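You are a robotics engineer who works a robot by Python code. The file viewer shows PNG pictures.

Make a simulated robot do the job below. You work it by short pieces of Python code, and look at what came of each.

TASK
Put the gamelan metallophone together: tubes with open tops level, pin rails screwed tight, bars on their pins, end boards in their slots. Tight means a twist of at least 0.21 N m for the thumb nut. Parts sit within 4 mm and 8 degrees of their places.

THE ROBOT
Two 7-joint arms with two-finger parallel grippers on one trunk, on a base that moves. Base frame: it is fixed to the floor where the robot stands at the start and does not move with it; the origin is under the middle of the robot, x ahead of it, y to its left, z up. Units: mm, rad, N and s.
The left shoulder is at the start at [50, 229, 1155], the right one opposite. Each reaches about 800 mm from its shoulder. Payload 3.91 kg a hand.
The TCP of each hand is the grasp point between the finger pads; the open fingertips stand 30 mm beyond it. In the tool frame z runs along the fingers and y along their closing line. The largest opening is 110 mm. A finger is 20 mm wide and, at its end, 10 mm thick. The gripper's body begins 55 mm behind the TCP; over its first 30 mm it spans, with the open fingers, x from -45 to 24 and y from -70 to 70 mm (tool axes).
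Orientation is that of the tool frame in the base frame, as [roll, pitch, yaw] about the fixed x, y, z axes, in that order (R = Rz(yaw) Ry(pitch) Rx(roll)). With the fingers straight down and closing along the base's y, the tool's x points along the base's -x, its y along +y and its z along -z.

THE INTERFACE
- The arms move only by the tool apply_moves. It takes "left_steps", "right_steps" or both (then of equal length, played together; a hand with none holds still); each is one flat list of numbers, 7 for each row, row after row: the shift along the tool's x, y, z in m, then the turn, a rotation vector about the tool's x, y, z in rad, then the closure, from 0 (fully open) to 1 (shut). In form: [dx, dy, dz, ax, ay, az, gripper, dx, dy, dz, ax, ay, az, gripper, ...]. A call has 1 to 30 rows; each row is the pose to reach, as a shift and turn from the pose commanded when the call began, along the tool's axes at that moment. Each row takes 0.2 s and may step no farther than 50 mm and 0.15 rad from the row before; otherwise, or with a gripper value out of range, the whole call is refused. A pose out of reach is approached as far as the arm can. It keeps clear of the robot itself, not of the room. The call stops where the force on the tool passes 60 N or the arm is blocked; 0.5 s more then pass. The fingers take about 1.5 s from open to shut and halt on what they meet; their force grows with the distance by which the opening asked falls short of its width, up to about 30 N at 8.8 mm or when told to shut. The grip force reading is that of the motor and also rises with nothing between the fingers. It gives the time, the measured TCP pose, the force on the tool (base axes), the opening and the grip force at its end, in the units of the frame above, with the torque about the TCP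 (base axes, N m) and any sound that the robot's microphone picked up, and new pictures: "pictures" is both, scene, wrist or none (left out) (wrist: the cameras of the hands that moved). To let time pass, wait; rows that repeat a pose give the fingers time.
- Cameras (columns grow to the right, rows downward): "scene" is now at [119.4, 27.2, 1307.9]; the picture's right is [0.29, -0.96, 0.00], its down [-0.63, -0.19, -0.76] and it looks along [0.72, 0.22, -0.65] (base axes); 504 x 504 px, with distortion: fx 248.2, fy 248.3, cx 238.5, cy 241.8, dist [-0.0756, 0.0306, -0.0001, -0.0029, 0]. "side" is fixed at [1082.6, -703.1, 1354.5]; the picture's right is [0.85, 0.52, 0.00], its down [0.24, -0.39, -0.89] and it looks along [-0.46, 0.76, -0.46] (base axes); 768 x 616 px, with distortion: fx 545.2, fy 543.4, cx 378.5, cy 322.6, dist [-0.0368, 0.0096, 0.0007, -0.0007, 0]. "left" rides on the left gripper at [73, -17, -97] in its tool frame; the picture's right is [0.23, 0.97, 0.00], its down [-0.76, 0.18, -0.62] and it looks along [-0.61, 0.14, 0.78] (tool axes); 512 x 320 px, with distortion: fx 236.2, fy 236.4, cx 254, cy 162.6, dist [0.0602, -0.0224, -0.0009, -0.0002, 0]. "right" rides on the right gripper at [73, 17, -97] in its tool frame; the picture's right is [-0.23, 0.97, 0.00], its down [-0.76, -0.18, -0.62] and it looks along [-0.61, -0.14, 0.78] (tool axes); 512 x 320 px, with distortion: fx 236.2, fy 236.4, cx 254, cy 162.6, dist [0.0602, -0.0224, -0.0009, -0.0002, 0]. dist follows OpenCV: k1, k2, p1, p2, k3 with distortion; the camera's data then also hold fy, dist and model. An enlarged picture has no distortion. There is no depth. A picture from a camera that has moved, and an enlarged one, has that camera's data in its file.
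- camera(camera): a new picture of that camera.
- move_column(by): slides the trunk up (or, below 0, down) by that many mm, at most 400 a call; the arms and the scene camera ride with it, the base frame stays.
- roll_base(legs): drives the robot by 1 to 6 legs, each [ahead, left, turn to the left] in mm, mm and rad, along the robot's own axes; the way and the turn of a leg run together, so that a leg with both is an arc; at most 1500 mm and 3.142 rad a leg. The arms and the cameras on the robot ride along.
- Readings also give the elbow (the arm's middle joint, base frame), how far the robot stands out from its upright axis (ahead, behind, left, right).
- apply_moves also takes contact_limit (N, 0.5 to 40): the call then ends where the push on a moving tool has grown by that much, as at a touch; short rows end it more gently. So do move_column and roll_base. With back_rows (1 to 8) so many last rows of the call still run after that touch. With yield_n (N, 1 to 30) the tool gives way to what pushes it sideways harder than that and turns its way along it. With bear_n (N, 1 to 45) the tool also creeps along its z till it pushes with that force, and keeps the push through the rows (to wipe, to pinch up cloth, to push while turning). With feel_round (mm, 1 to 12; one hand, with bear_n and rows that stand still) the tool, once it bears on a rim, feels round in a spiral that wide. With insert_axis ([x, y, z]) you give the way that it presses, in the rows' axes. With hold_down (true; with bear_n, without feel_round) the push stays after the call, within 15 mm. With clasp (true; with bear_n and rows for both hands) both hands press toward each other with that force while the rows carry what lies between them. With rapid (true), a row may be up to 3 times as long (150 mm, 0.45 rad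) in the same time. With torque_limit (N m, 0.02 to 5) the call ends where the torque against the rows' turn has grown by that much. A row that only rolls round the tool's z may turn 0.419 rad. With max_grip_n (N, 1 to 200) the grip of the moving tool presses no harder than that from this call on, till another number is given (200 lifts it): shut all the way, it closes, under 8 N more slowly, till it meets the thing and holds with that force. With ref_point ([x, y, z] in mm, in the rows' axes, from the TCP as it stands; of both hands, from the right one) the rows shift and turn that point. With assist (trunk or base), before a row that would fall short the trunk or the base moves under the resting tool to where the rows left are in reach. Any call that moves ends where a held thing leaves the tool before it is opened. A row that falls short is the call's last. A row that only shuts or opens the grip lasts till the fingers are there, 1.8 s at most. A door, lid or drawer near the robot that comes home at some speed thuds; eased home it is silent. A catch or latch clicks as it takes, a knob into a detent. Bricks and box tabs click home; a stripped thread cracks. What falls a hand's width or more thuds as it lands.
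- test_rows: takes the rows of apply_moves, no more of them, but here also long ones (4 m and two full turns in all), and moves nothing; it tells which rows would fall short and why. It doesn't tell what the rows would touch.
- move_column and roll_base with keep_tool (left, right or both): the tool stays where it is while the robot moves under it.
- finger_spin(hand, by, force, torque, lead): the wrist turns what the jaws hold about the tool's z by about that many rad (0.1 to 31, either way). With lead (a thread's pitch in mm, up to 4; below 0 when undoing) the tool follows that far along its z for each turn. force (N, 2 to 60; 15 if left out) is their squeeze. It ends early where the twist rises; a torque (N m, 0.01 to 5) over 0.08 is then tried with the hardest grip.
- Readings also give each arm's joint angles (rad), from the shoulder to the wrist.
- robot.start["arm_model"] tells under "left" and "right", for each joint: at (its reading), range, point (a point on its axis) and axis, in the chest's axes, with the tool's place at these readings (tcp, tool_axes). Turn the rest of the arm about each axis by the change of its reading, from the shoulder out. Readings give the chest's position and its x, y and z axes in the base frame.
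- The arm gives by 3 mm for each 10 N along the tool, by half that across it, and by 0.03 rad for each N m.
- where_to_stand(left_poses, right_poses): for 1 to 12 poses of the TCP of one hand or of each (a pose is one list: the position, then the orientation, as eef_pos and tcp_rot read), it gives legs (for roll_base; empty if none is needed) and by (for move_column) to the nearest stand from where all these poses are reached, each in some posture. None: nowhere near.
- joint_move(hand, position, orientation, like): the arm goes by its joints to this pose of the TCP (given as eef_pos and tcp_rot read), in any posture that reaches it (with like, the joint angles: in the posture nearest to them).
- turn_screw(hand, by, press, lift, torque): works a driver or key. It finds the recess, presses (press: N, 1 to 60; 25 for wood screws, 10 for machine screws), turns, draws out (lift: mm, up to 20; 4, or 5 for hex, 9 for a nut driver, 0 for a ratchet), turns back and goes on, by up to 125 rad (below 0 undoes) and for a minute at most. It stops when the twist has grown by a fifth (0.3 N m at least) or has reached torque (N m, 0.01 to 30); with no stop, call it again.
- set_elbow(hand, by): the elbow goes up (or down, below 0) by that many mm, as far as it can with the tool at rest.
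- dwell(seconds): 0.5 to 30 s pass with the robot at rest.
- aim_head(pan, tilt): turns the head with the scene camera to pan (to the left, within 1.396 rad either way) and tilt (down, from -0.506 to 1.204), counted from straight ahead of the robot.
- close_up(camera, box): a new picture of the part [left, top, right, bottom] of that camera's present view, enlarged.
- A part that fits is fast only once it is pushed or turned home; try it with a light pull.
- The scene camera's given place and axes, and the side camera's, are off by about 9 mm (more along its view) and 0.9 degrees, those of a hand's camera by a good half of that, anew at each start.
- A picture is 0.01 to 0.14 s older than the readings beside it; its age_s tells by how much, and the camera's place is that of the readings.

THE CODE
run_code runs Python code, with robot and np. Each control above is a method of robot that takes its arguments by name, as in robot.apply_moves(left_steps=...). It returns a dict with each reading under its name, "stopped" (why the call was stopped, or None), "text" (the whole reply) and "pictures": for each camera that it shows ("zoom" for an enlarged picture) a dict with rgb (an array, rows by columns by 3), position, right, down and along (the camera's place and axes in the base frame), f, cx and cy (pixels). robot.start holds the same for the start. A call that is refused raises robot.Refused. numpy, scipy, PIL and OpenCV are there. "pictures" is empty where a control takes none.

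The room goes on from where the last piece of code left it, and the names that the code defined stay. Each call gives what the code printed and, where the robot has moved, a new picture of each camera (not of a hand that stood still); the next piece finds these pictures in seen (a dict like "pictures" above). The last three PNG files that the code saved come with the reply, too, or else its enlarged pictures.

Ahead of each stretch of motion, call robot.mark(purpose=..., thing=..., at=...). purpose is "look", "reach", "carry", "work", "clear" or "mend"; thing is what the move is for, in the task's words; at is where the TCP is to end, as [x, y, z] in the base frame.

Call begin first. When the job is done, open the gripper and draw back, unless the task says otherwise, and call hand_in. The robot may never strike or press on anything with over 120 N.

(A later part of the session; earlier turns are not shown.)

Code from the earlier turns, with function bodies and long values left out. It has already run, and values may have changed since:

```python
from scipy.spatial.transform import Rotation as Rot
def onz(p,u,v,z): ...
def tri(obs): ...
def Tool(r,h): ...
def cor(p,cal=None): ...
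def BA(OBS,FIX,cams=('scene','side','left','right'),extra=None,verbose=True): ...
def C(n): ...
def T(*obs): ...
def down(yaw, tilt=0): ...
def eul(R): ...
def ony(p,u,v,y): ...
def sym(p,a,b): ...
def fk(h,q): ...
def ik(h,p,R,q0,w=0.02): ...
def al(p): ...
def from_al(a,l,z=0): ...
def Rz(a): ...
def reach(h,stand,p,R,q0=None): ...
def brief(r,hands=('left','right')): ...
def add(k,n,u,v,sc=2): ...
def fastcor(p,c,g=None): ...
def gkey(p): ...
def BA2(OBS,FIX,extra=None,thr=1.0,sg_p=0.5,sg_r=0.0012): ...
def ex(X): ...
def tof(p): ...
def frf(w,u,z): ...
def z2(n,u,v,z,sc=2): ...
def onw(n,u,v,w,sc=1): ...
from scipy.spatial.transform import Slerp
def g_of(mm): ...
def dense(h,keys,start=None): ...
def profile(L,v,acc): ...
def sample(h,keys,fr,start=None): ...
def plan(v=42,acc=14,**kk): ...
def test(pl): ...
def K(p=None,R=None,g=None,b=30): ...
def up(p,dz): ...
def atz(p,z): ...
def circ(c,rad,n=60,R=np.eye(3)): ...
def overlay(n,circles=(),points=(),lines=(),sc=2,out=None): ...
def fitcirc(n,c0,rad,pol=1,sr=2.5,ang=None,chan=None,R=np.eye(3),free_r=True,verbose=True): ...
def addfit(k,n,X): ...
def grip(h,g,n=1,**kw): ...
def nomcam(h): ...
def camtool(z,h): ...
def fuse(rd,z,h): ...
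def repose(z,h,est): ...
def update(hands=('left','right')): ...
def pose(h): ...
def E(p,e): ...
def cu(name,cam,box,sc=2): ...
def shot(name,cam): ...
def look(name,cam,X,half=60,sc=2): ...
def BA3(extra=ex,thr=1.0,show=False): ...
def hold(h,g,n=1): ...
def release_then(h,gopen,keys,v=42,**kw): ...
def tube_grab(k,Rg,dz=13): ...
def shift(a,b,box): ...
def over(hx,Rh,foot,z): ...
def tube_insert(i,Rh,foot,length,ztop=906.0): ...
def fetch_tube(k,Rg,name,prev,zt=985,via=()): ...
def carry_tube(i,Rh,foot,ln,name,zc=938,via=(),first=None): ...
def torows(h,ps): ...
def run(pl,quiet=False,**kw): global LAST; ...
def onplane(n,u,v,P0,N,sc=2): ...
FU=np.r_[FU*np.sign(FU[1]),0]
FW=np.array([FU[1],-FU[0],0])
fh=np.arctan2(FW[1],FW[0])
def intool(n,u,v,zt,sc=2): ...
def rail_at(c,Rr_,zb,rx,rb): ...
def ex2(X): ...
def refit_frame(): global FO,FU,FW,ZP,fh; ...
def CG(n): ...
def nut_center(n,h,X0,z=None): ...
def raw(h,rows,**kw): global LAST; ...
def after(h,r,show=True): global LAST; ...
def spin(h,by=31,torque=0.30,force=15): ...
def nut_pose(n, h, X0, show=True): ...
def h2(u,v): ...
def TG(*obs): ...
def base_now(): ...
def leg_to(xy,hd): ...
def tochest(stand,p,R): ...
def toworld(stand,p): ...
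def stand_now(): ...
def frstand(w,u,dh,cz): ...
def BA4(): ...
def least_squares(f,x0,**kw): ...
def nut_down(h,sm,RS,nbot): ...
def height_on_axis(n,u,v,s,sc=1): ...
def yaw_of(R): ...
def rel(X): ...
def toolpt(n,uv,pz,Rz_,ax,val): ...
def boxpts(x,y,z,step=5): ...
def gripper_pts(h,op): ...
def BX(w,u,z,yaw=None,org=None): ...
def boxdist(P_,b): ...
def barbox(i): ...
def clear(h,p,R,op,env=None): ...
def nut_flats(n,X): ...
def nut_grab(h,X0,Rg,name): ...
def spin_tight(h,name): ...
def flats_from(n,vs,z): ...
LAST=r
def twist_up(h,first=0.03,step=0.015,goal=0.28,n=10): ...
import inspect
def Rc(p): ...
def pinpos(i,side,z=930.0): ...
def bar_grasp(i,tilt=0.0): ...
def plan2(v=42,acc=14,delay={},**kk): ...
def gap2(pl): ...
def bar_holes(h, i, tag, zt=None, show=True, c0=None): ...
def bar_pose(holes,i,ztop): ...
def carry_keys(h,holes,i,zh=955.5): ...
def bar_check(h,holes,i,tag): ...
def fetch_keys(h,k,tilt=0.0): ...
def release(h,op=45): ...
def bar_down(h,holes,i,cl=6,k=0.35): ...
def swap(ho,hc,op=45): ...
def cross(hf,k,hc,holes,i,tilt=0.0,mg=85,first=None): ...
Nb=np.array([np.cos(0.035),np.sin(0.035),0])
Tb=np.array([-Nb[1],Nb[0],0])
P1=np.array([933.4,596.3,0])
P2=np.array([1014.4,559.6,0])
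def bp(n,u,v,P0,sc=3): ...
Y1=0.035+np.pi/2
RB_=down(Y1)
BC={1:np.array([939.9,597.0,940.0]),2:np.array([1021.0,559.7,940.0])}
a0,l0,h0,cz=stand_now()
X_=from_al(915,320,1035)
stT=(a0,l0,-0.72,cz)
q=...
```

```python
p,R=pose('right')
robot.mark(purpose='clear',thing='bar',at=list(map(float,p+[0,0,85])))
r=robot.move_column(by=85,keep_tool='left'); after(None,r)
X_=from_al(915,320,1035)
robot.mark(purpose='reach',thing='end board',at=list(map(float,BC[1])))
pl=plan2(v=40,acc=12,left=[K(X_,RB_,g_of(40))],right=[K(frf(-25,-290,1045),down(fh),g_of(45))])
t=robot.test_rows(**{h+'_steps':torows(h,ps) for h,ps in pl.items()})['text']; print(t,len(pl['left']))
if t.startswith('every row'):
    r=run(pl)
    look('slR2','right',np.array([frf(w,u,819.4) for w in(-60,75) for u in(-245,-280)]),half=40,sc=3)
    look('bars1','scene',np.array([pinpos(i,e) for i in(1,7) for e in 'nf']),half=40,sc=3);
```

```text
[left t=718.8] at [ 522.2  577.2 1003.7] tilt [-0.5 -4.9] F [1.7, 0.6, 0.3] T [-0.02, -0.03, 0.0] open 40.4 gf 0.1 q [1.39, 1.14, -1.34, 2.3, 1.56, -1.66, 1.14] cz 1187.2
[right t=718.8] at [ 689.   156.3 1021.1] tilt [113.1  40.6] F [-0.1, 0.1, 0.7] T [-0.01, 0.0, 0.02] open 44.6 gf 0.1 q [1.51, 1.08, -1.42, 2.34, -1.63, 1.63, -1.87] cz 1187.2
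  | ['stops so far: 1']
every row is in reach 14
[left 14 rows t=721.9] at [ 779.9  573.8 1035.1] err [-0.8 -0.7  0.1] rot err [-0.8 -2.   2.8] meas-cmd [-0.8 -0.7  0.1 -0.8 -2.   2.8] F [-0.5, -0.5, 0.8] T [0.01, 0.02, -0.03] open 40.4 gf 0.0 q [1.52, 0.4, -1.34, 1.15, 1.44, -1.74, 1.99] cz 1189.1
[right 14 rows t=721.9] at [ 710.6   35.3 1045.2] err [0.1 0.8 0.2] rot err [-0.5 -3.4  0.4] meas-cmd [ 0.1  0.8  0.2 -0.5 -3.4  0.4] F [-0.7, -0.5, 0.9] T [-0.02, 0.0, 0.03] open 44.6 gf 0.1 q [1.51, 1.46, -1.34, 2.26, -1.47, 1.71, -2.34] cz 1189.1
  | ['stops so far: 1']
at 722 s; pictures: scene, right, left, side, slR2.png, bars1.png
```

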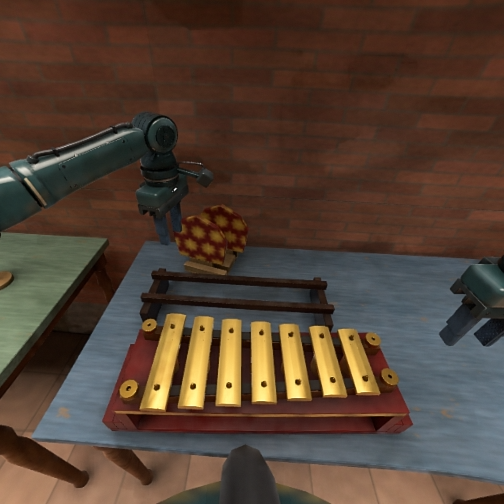

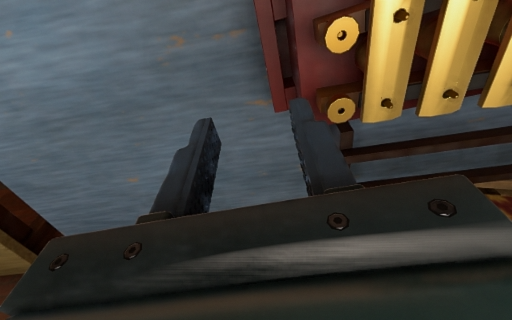

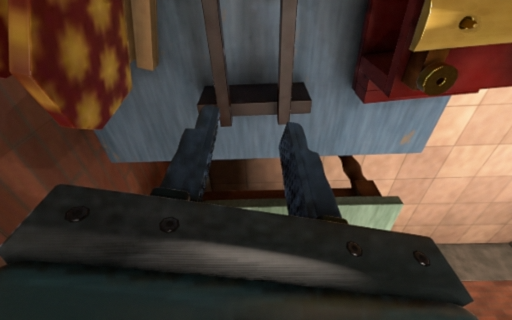

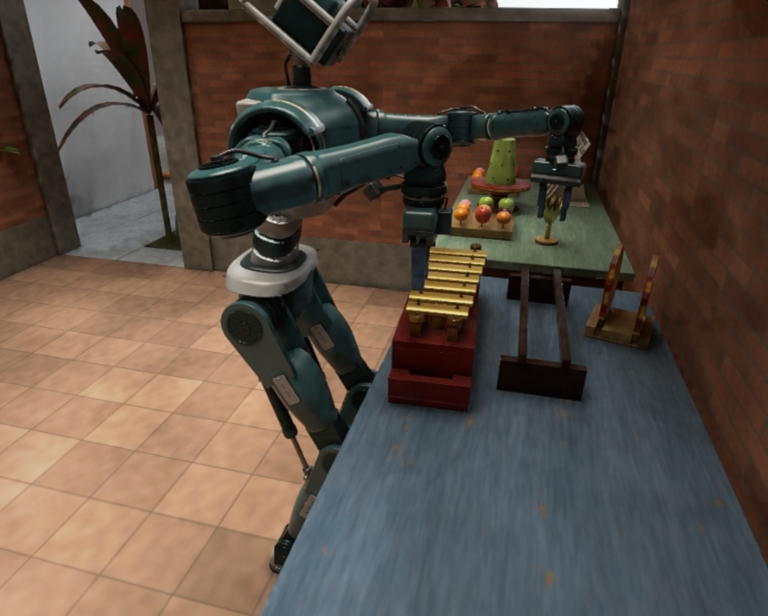

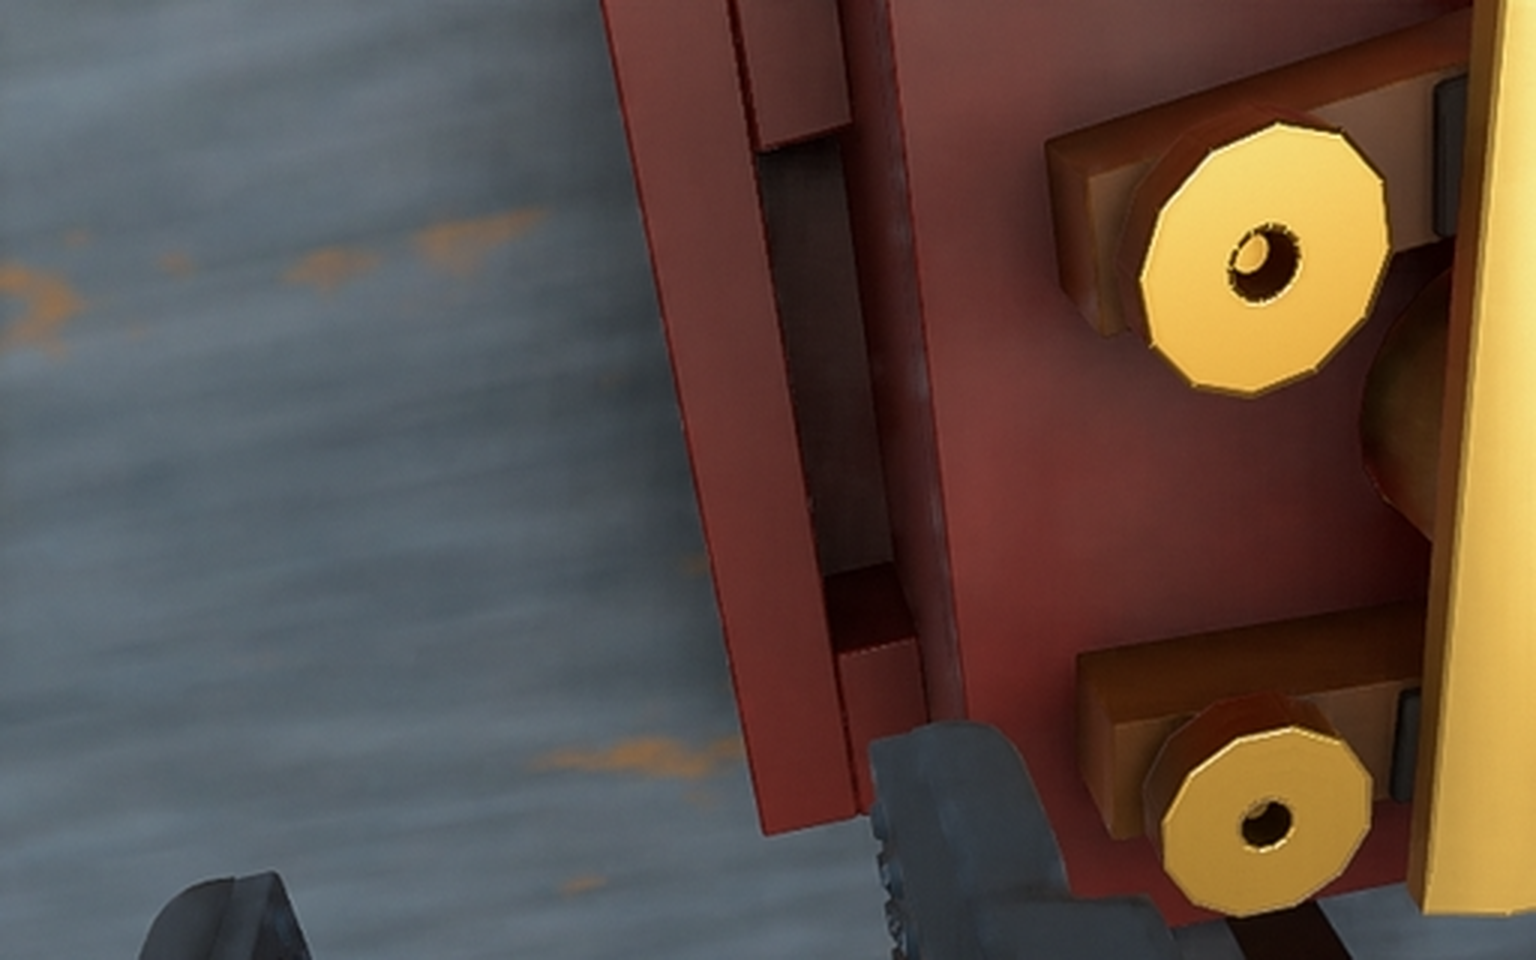

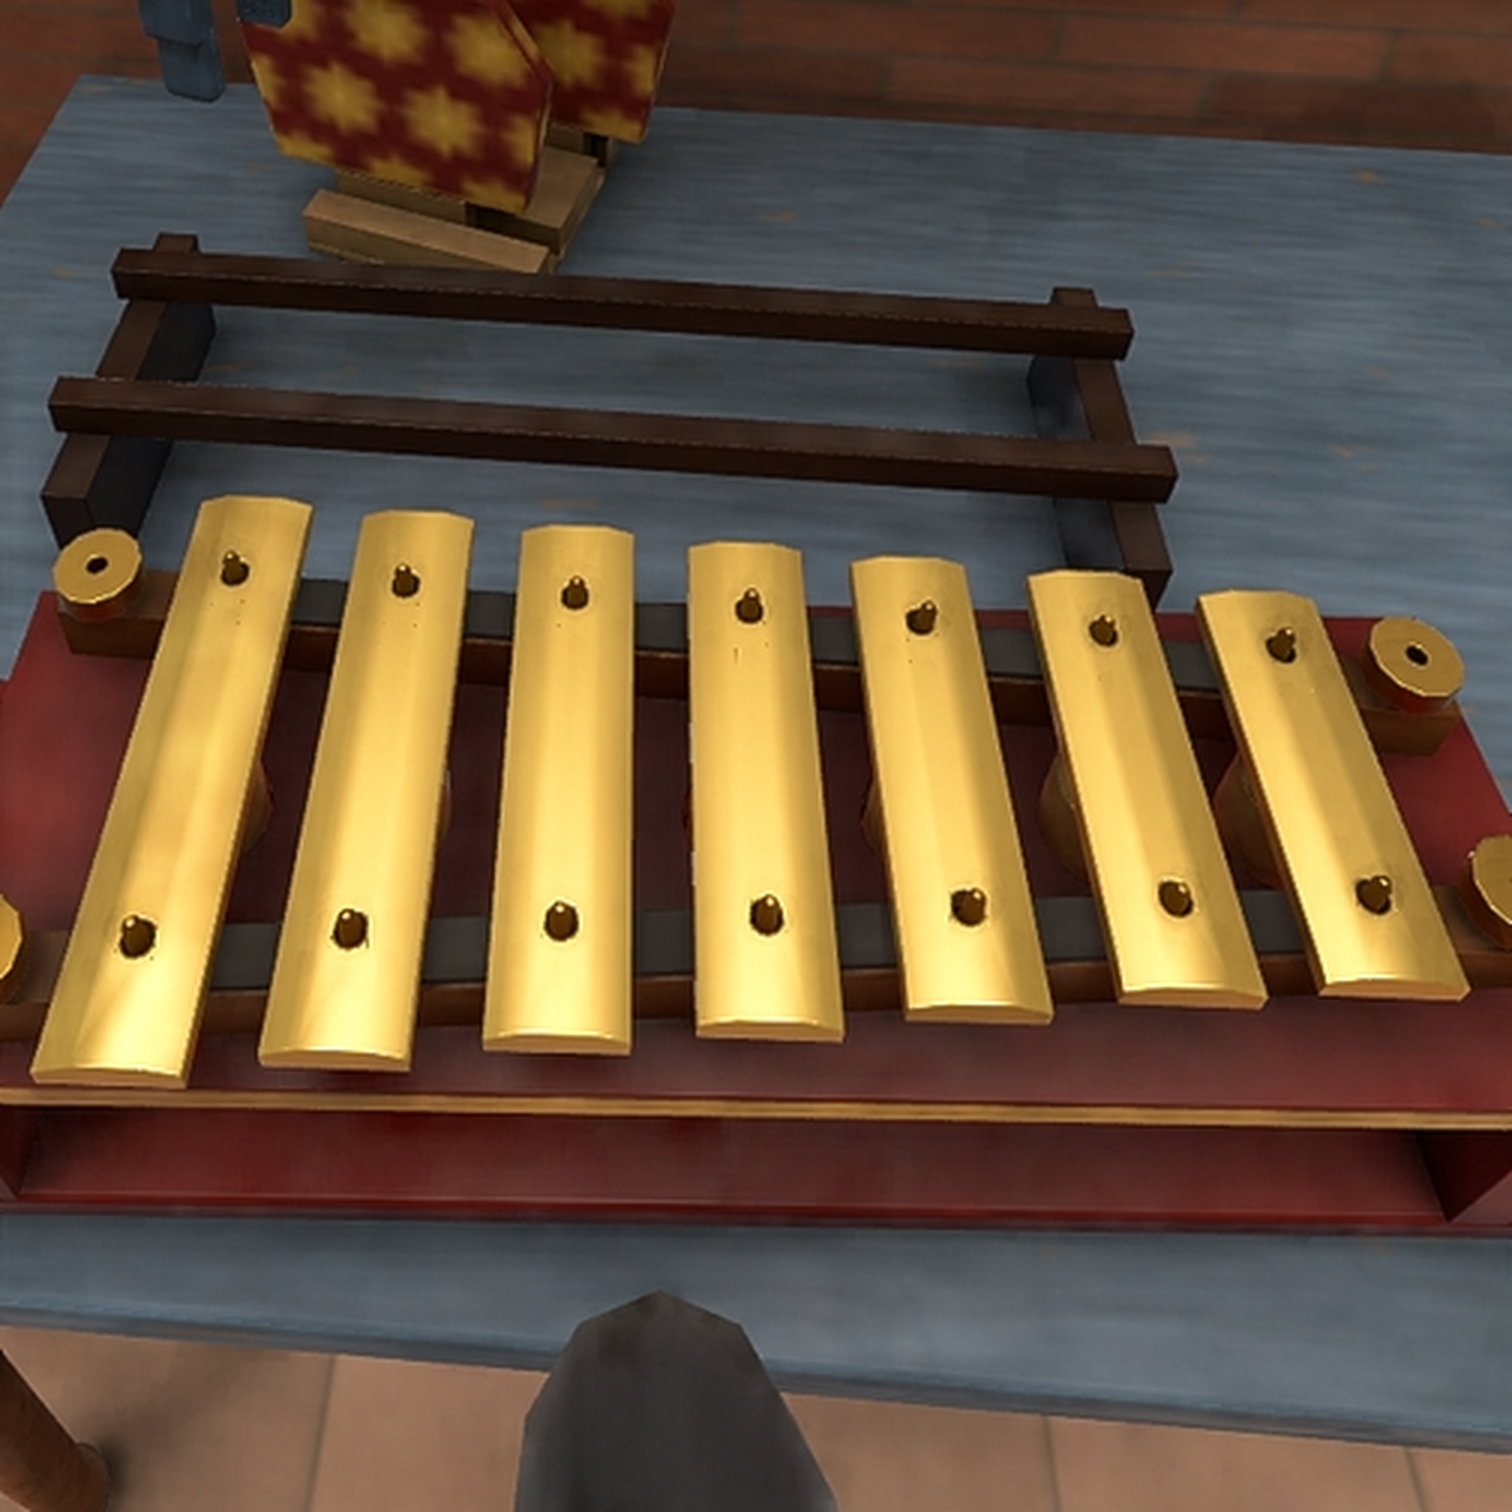

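```python
for u,v in[(759,151),(850,125),(838,655),(915,639),(764,834),(858,817),(600,2)]: print((u,v),tof(z2('slR2',u,v,819.4,sc=3)))
for u,v in[(888,2),(968,715)]: print('plate edge',tof(z2('slR2',u,v,879.4,sc=3)))
print('nuts',tof(z2('slR2',1265,262,921.6,sc=3)),tof(z2('slR2',1266,823,921.6,sc=3)))
robot.mark(purpose='reach',thing='end board',at=list(map(float,BC[1])))
r=robot.roll_base(legs=[[0,0,-1.07]],keep_tool='left'); after(None,r); print(stand_now(), r['left_elbow'], r['right_elbow'])
```

```text
(759, 151) [ -41.8 -259.8  819.4]
(850, 125) [ -42.1 -245.6  819.4]
(838, 655) [  40.7 -259.8  819.4]
(915, 639) [  41.  -245.7  819.4]
(764, 834) [  73.2 -279.3  819.4]
(858, 817) [  73.7 -260.8  819.4]
(600, 2) [ -66.2 -279.4  819.4]
plate edge [ -63.6 -244.3  879.4]
plate edge [  29.4 -244.3  879.4]
nuts [ -35.5 -211.7  921.6] [  33.6 -211.8  921.6]
[left t=730.6] at [ 779.3  576.  1036.1] tilt [ 3.3 -2.3] F [-0.1, -0.4, 0.6] T [0.03, -0.02, 0.02] open 40.4 gf 0.1 q [1.34, 1.61, -1.23, 1.87, 1.61, -1.67, 2.21] cz 1189.0
[right t=730.6] at [ 486.2 -185.7 1045.5] tilt [ 2.9 -2.5] F [0.5, 0.1, 0.6] T [0.01, 0.0, 0.01] open 44.6 gf 0.0 q [1.52, 1.46, -1.34, 2.26, -1.47, 1.71, -2.34] cz 1189.0
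  | ['stops so far: 2', "stopped in leg 1: the robot was blocked (the scanner: something stands in the base's way); the commanded pose is now the measured one"]
(np.float64(349.5670662395929), np.float64(143.59274424790436), -0.336, 1189.0) [521.8, 727.5, 1193.5] [209.8, -301.1, 1191.7]
at 731 s; pictures: scene, right, side
```

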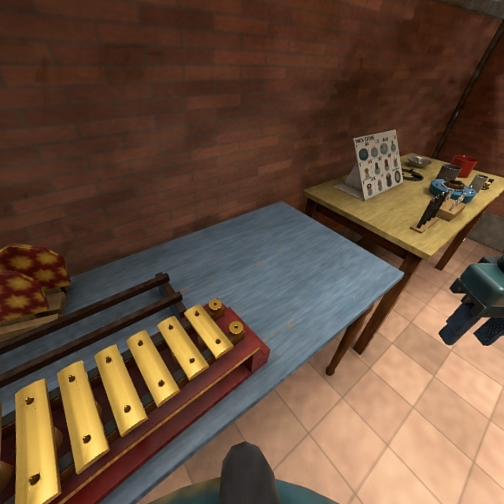

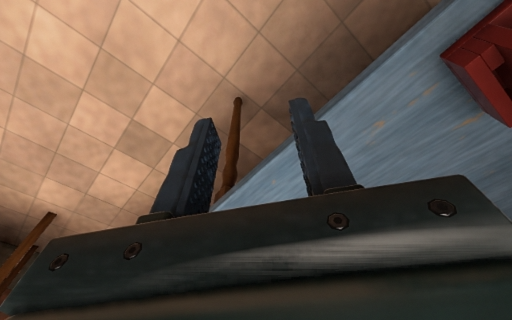

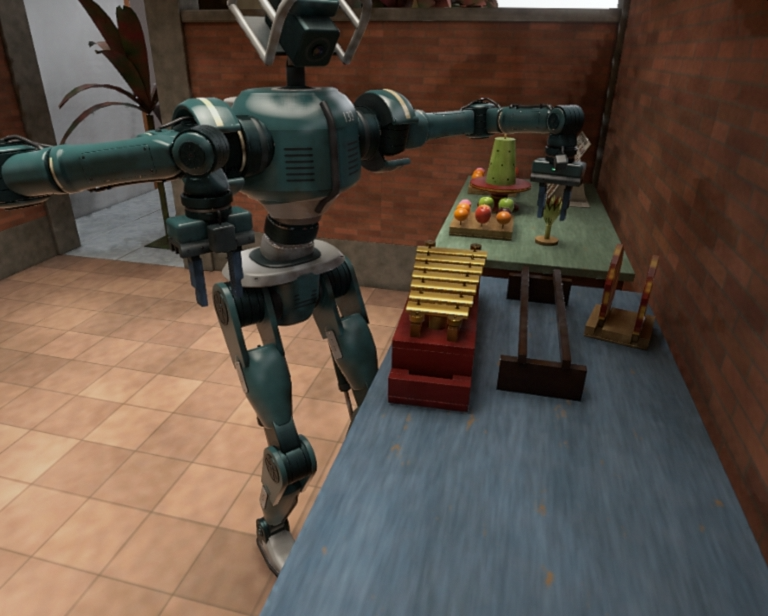

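```python
print(r['text'].split('right_elbow')[1])
p,R=pose('left')
pl=plan2(v=36,acc=12,left=[K(atz(BC[1],1025),RB_,g_of(38),b=45),K(BC[1],RB_)])
t=robot.test_rows(left_steps=torows('left',pl['left']))['text']; print(t,len(pl['left']))
for x in pl['left']: print(x[0])
if t.startswith('every row'):
    robot.mark(purpose='reach',thing='end board',at=list(map(float,BC[1])))
    r=run(pl)
    shot('b1w','left'); 
    def board_pts(c,N,zb=806.0,t=6.5):
        T_=np.array([-N[1],N[0],0]); out={}
        for nm,(s_,z) in dict(apex=(0,160),Lsh=(59.7,132.5),Ledge=(87.5,91),Lbot=(74.6,0),tL=(40,0),tLb=(40,-40),tRb=(-40,-40),tR=(-40,0),Rbot=(-74.6,0),Redge=(-87.5,91),Rsh=(-59.7,132.5)).items():
            for f,k in(('f',-1),('b',1)): out[nm+f]=atz(c,zb+z)+T_*s_+N*k*t
        return out
    BP1=board_pts(BC[1],Nb); BP2=board_pts(BC[2],Nb)
    overlay('b1w',points=list(BP1.values())+list(BP2.values()),sc=3)
    look('b1s','side',np.array(list(BP1.values())+list(BP2.values())),half=30,sc=0); overlay('b1s',points=list(BP1.values())+list(BP2.values()),sc=2)
```

```text
: [209.8, -301.1, 1191.7]
trunk travel left (down, up): [-410.0, 93.0]
robot x, y, heading: [292.0, 239.9, -0.336]
stands out: [417.0, 295.0, 594.0, 598.0]
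chest position: [290.2, 237.8, 1189.0]
chest axes: [[0.9444, -0.3288, 0.0], [0.3288, 0.9444, 0.0], [0.0, 0.0, 1.0]]
head pan, tilt: [0.0, 0.661]
stops so far: 2
stopped in leg 1: the robot was blocked (the scanner: something stands in the base's way); the commanded pose is now the measured one
every row is in reach 9
[ 790.9  577.5 1035.3]
[ 814.1  580.6 1033.7]
[ 848.9  585.1 1031.3]
[ 883.7  589.7 1028.9]
[ 917.8  594.1 1022.8]
[938.5 596.8 996.2]
[939.9 597.  968.1]
[939.9 597.  949.4]
[939.9 597.  940. ]
[left 9 rows t=732.8] at [940.8 598.2 940.7] err [0.9 1.2 0.7] rot err [-3.8 -0.2  1.8] meas-cmd [ 0.9  1.2  0.7 -3.8 -0.2  1.8] F [0.0, 0.2, -0.1] T [0.0, -0.01, 0.0] open 38.7 gf 0.0 q [1.24, 1.1, -1.24, 1.0, 1.44, -1.52, 1.82] cz 1192.2
  | ['stops so far: 2']
at 733 s; pictures: scene, left, side, b1w.png, b1s.png
```

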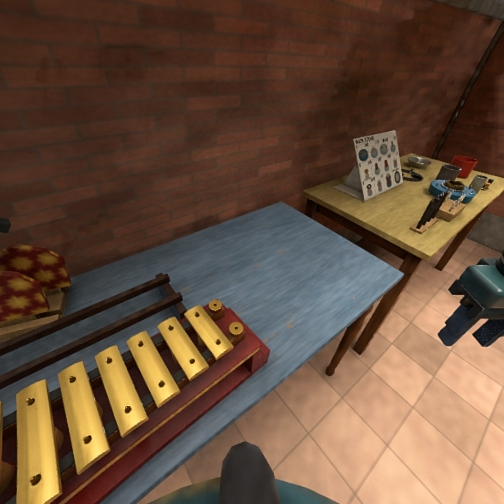

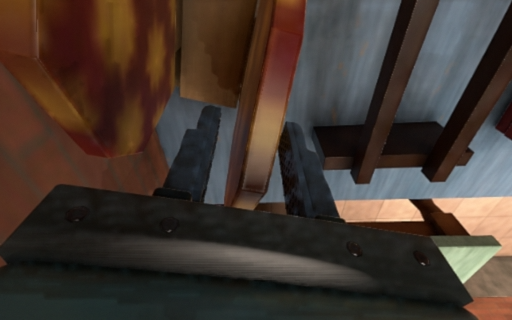

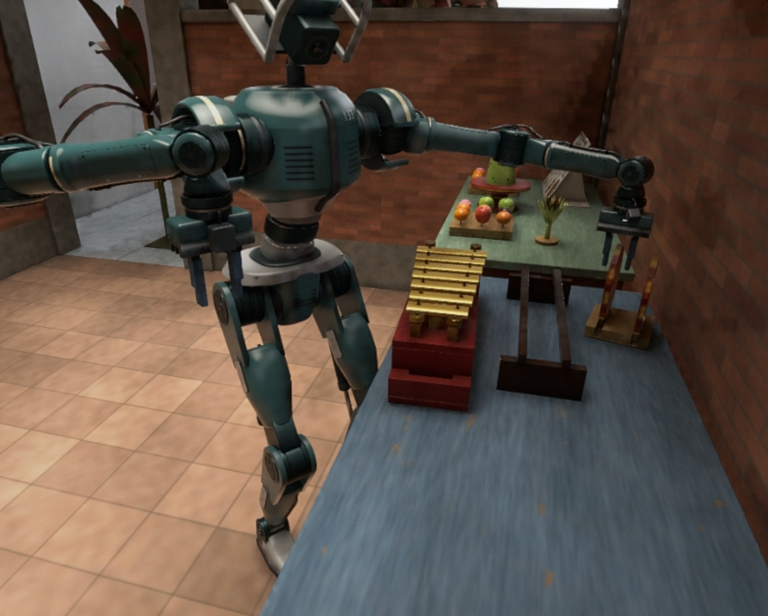

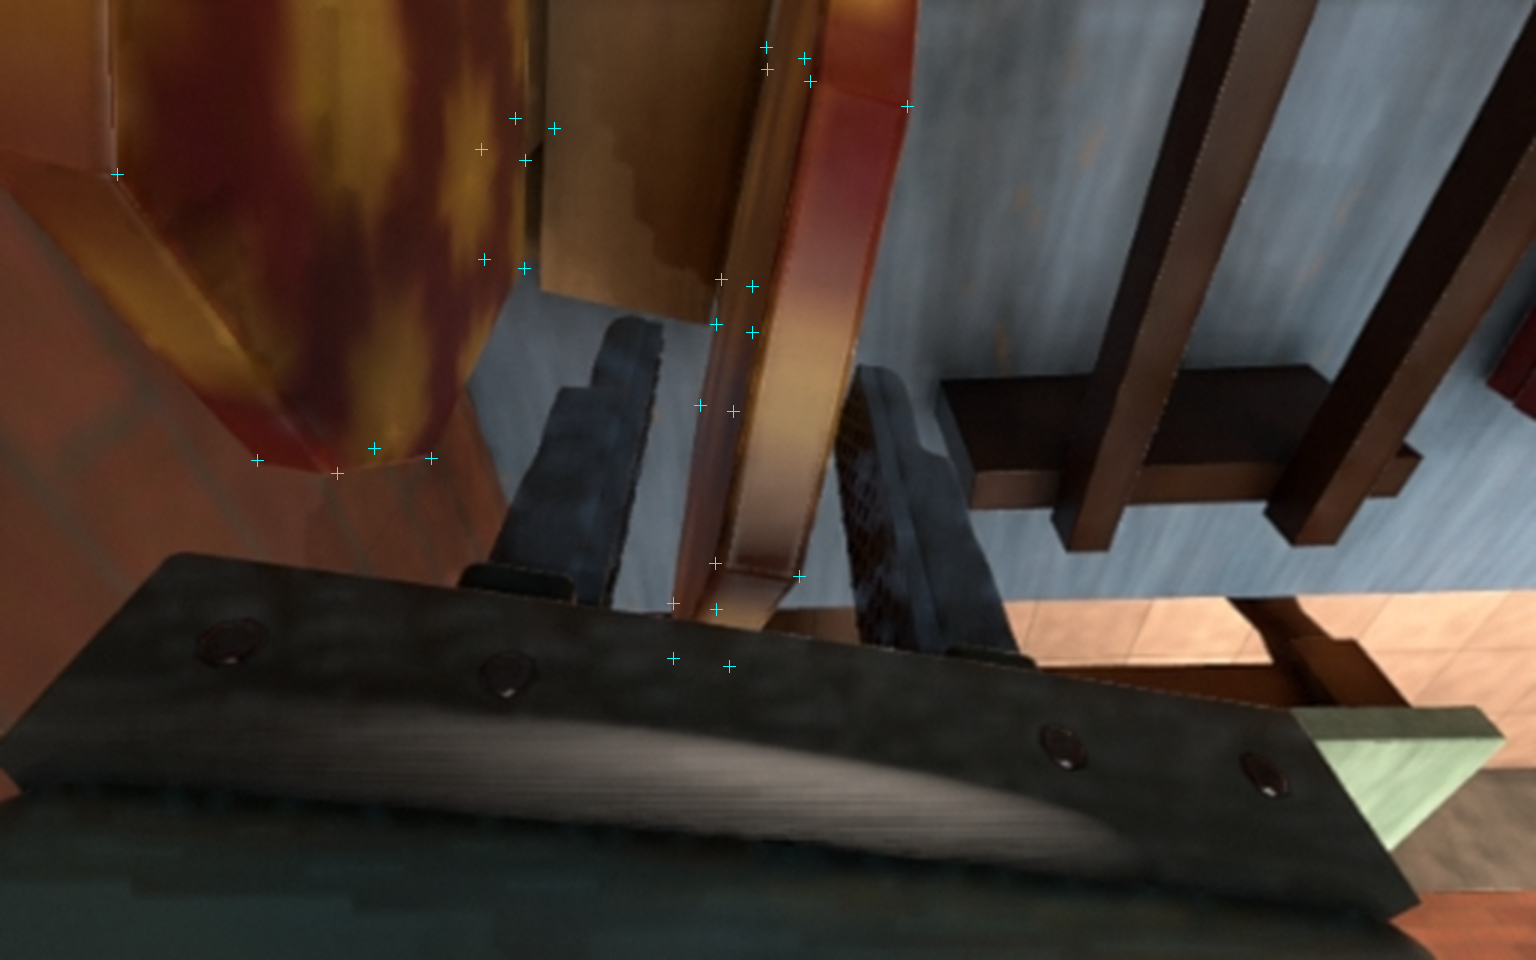

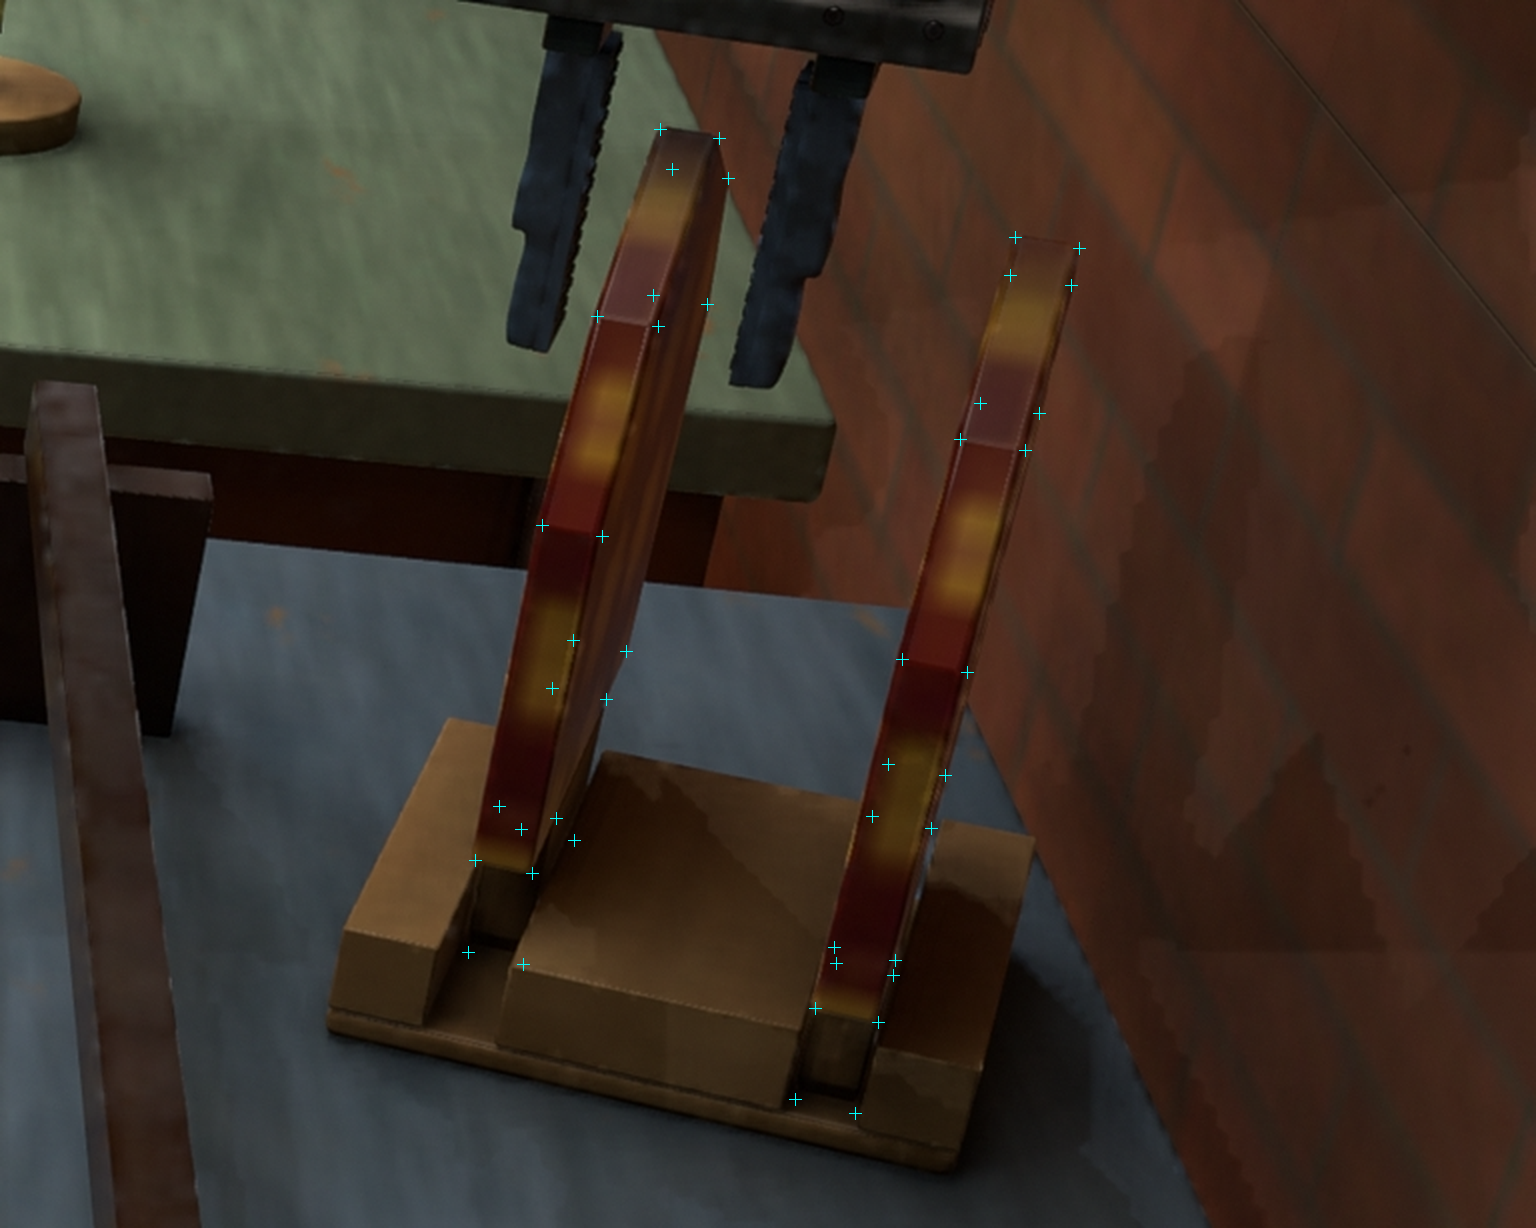

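```python
p,R=pose('left'); pg=np.array([940.0,p[1],p[2]])
r=run({'left':[(pg,R,g_of(30)),(pg,R,g_of(22)),(pg,R,g_of(16)),(pg,R,1.0),(pg,R,1.0),(pg,R,1.0)]})
p,R=pose('left')
def board_in_tool(c,p,R):
    Bw=np.array([Tb,np.cross([0,0,1.],Tb),[0,0,1.]]).T
    return R.T@(atz(c,768.0)-p), R.T@Bw
BT=board_in_tool(BC[1],p,R); print(BT)
def bpts(o,Bw,t=6.4):
    out={}
    for nm,(s_,z) in dict(apex=(0,198),Fsh=(59.7,170.5),Fedge=(87.5,129),Fbot=(74.6,38),tF=(40,38),tFb=(40,0),tNb=(-40,0),tN=(-40,38),Nbot=(-74.6,38),Nedge=(-87.5,129),Nsh=(-59.7,170.5)).items():
        for f,k in(('r',-1),('l',1)): out[nm+f]=o+Bw@[s_,k*t,z]
    return out
def held(): 
    p,R=pose('left'); return p+R@BT[0],R@BT[1]
Q=bpts(*held())
shot('b1w','left'); overlay('b1w',points=list(Q.values()),sc=3)
look('b1s','side',np.array(list(Q.values())),half=30,sc=0); overlay('b1s',points=list(Q.values()),sc=2)
```

```text
[left 6 rows t=735.0] at [940.1 596.8 939.8] err [ 0.1 -1.4 -0.9] rot err [ 1.4 -0.4 -2.1] meas-cmd [ 0.8 -0.5 -0.4 -1.4 -0.5 -0.8] F [-0.1, 0.6, 0.8] T [-0.03, -0.03, 0.04] open 13.9 gf 30.2 q [1.24, 1.1, -1.24, 1.0, 1.43, -1.52, 1.82] cz 1192.2
  | ['stops so far: 2']
(array([ -0.6,   0.3, 171.8]), array([[-1.,  0.,  0.],
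       [ 0.,  1., -0.],
       [-0., -0., -1.]]))
at 735 s; pictures: scene, left, side, b1w.png, b1s.png
```

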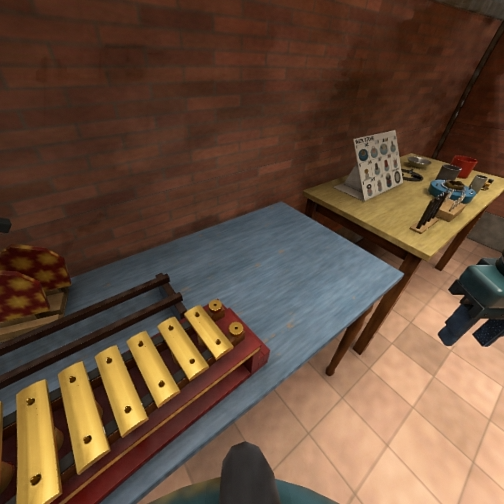

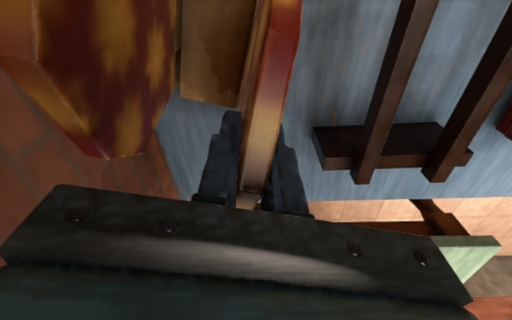

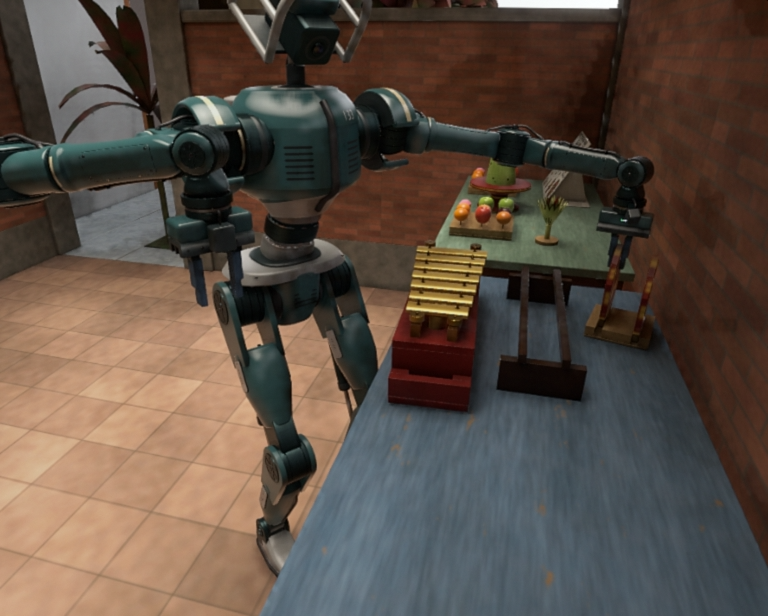

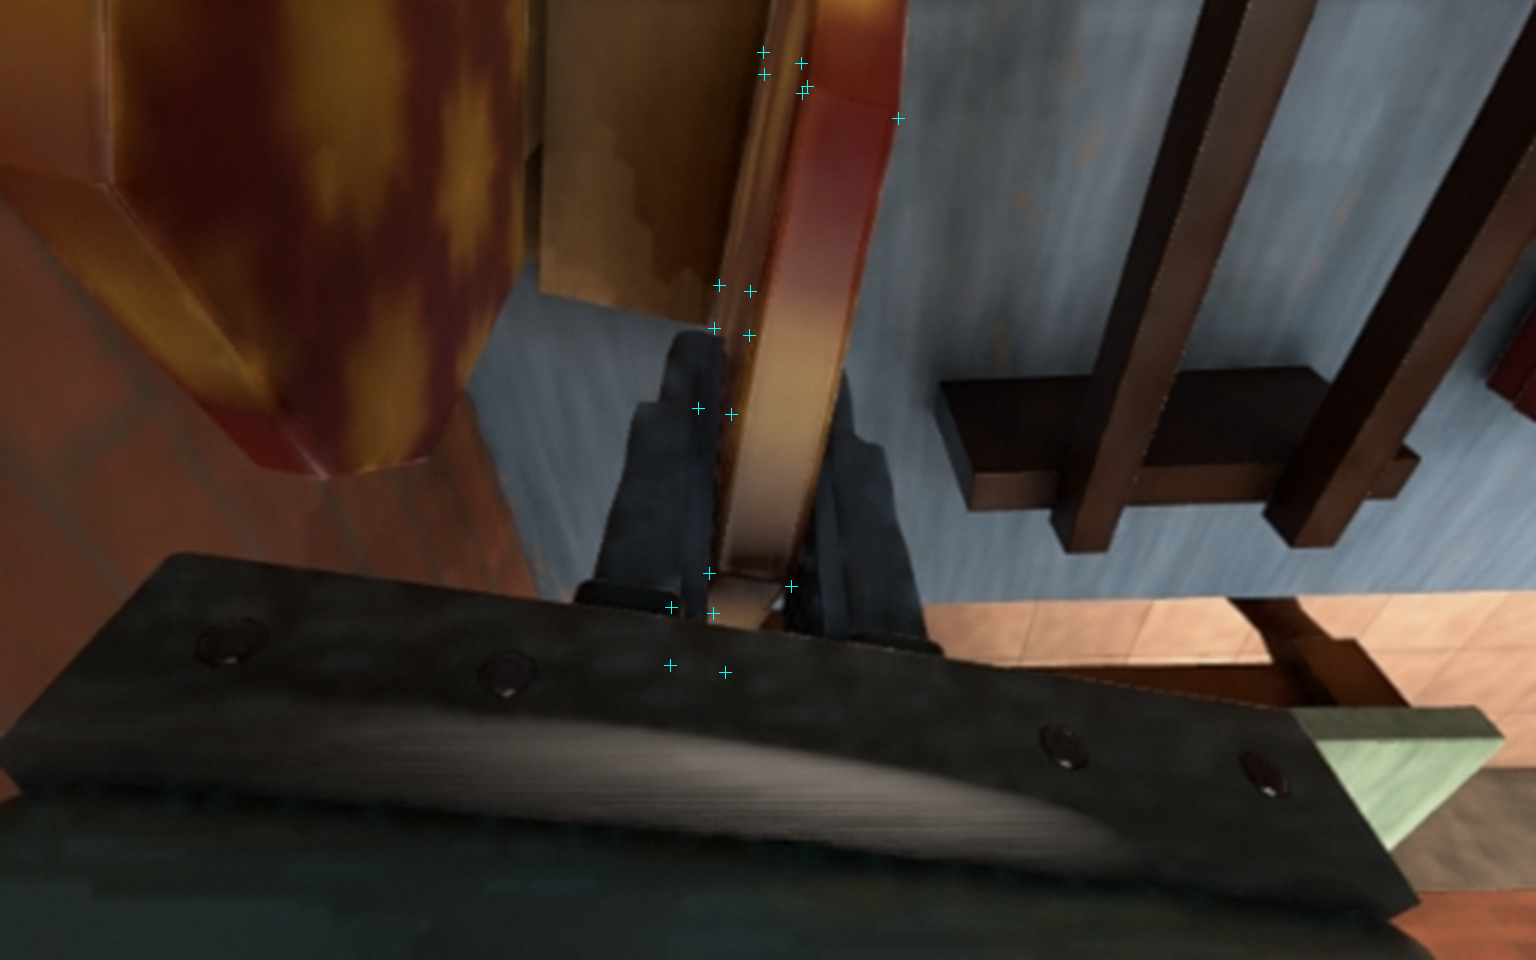

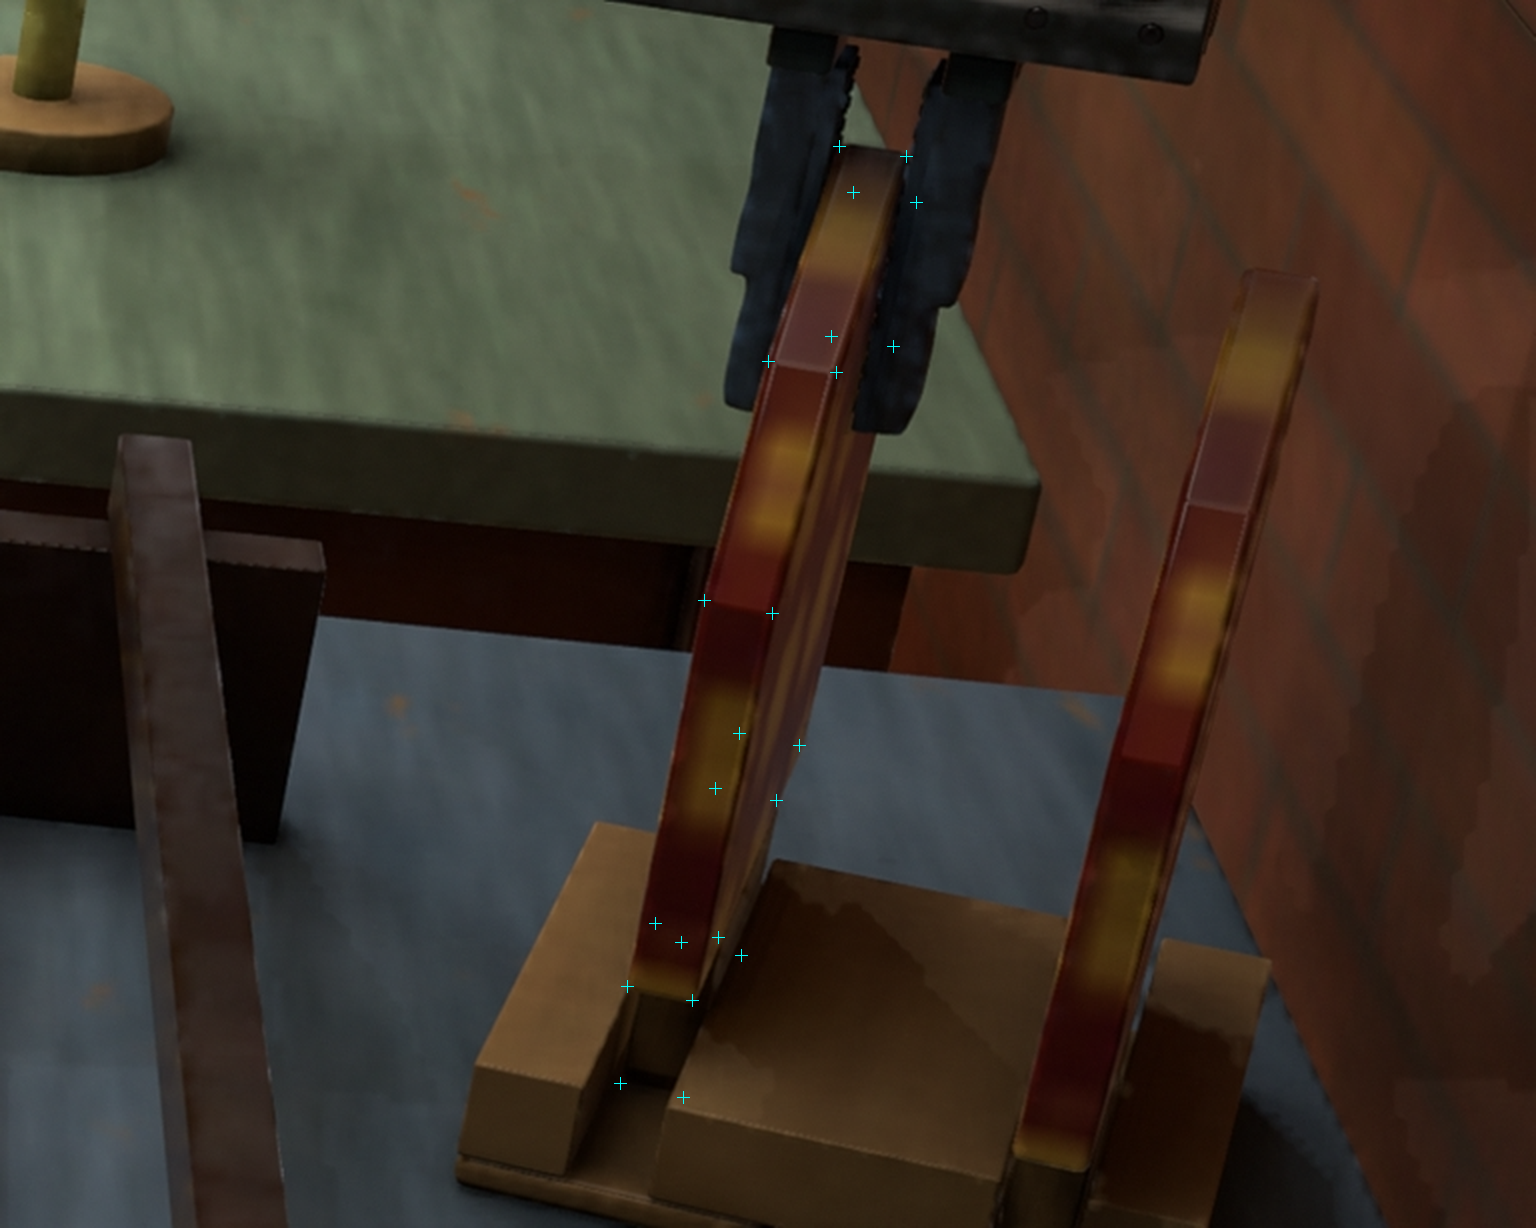

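```python
def board_pose(w,u,z):
    Bw=np.array([FW,FU,[0,0,1.]]).T; R=Bw@BT[1].T; return frf(w,u,z)-R@BT[0],R
print(FW,FU)
p,R=pose('left'); ph,Rh=board_pose(0,-258,838)
Rm=Slerp([0,1],Rot.from_matrix([R,Rh]))(0.85).as_matrix()
ks=[K(p+[0,0,30],R,1.0,b=10),K(atz(p,1115),R,b=75),K(frf(150,-225,1115),Rm,b=80),K(atz(ph,1112),Rh,b=45),K(ph,Rh)]
pl=plan2(v=38,acc=10,left=ks); print(len(pl['left']))
for x in pl['left']: print(tof(x[0]+x[1]@BT[0]),round(yaw_of(x[1]),2))
t=robot.test_rows(left_steps=torows('left',pl['left'][:30]))['text']; print(t)
```

```text
[0.9 0.3 0. ] [-0.3  0.9  0. ]
26
[383.4 159.7 777.6] 1.61
[383.4 159.7 796.9] 1.61
[383.4 159.7 825.8] 1.61
[383.4 159.7 862.4] 1.61
[381.5 156.7 898.7] 1.61
[371.6 140.3 928.5] 1.59
[354.9 112.8 941.7] 1.48
[336.   81.6 943.2] 1.39
[317.   50.3 943.2] 1.3
[298.   19.  943.2] 1.21
[279.  -12.2 943.2] 1.13
[260.1 -43.5 943.2] 1.04
[241.1 -74.8 943.2] 0.95
[ 222.1 -106.1  943.2] 0.87
[ 203.1 -137.4  943.2] 0.78
[ 183.8 -168.5  943.2] 0.69
[ 160.1 -196.3  943. ] 0.6
[ 131.4 -218.8  942.7] 0.52
[  98.4 -234.7  942.1] 0.47
[  63.1 -244.   941.5] 0.43
[  27.6 -251.9  938.8] 0.38
[   2.7 -257.4  914.8] 0.35
[   0.  -258.   884.2] 0.35
[   0.  -258.   861.1] 0.35
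[   0.  -258.   845.7] 0.35
[   0. -258.  838.] 0.35
every row is in reach
at 735 s; pictures: scene, side
```

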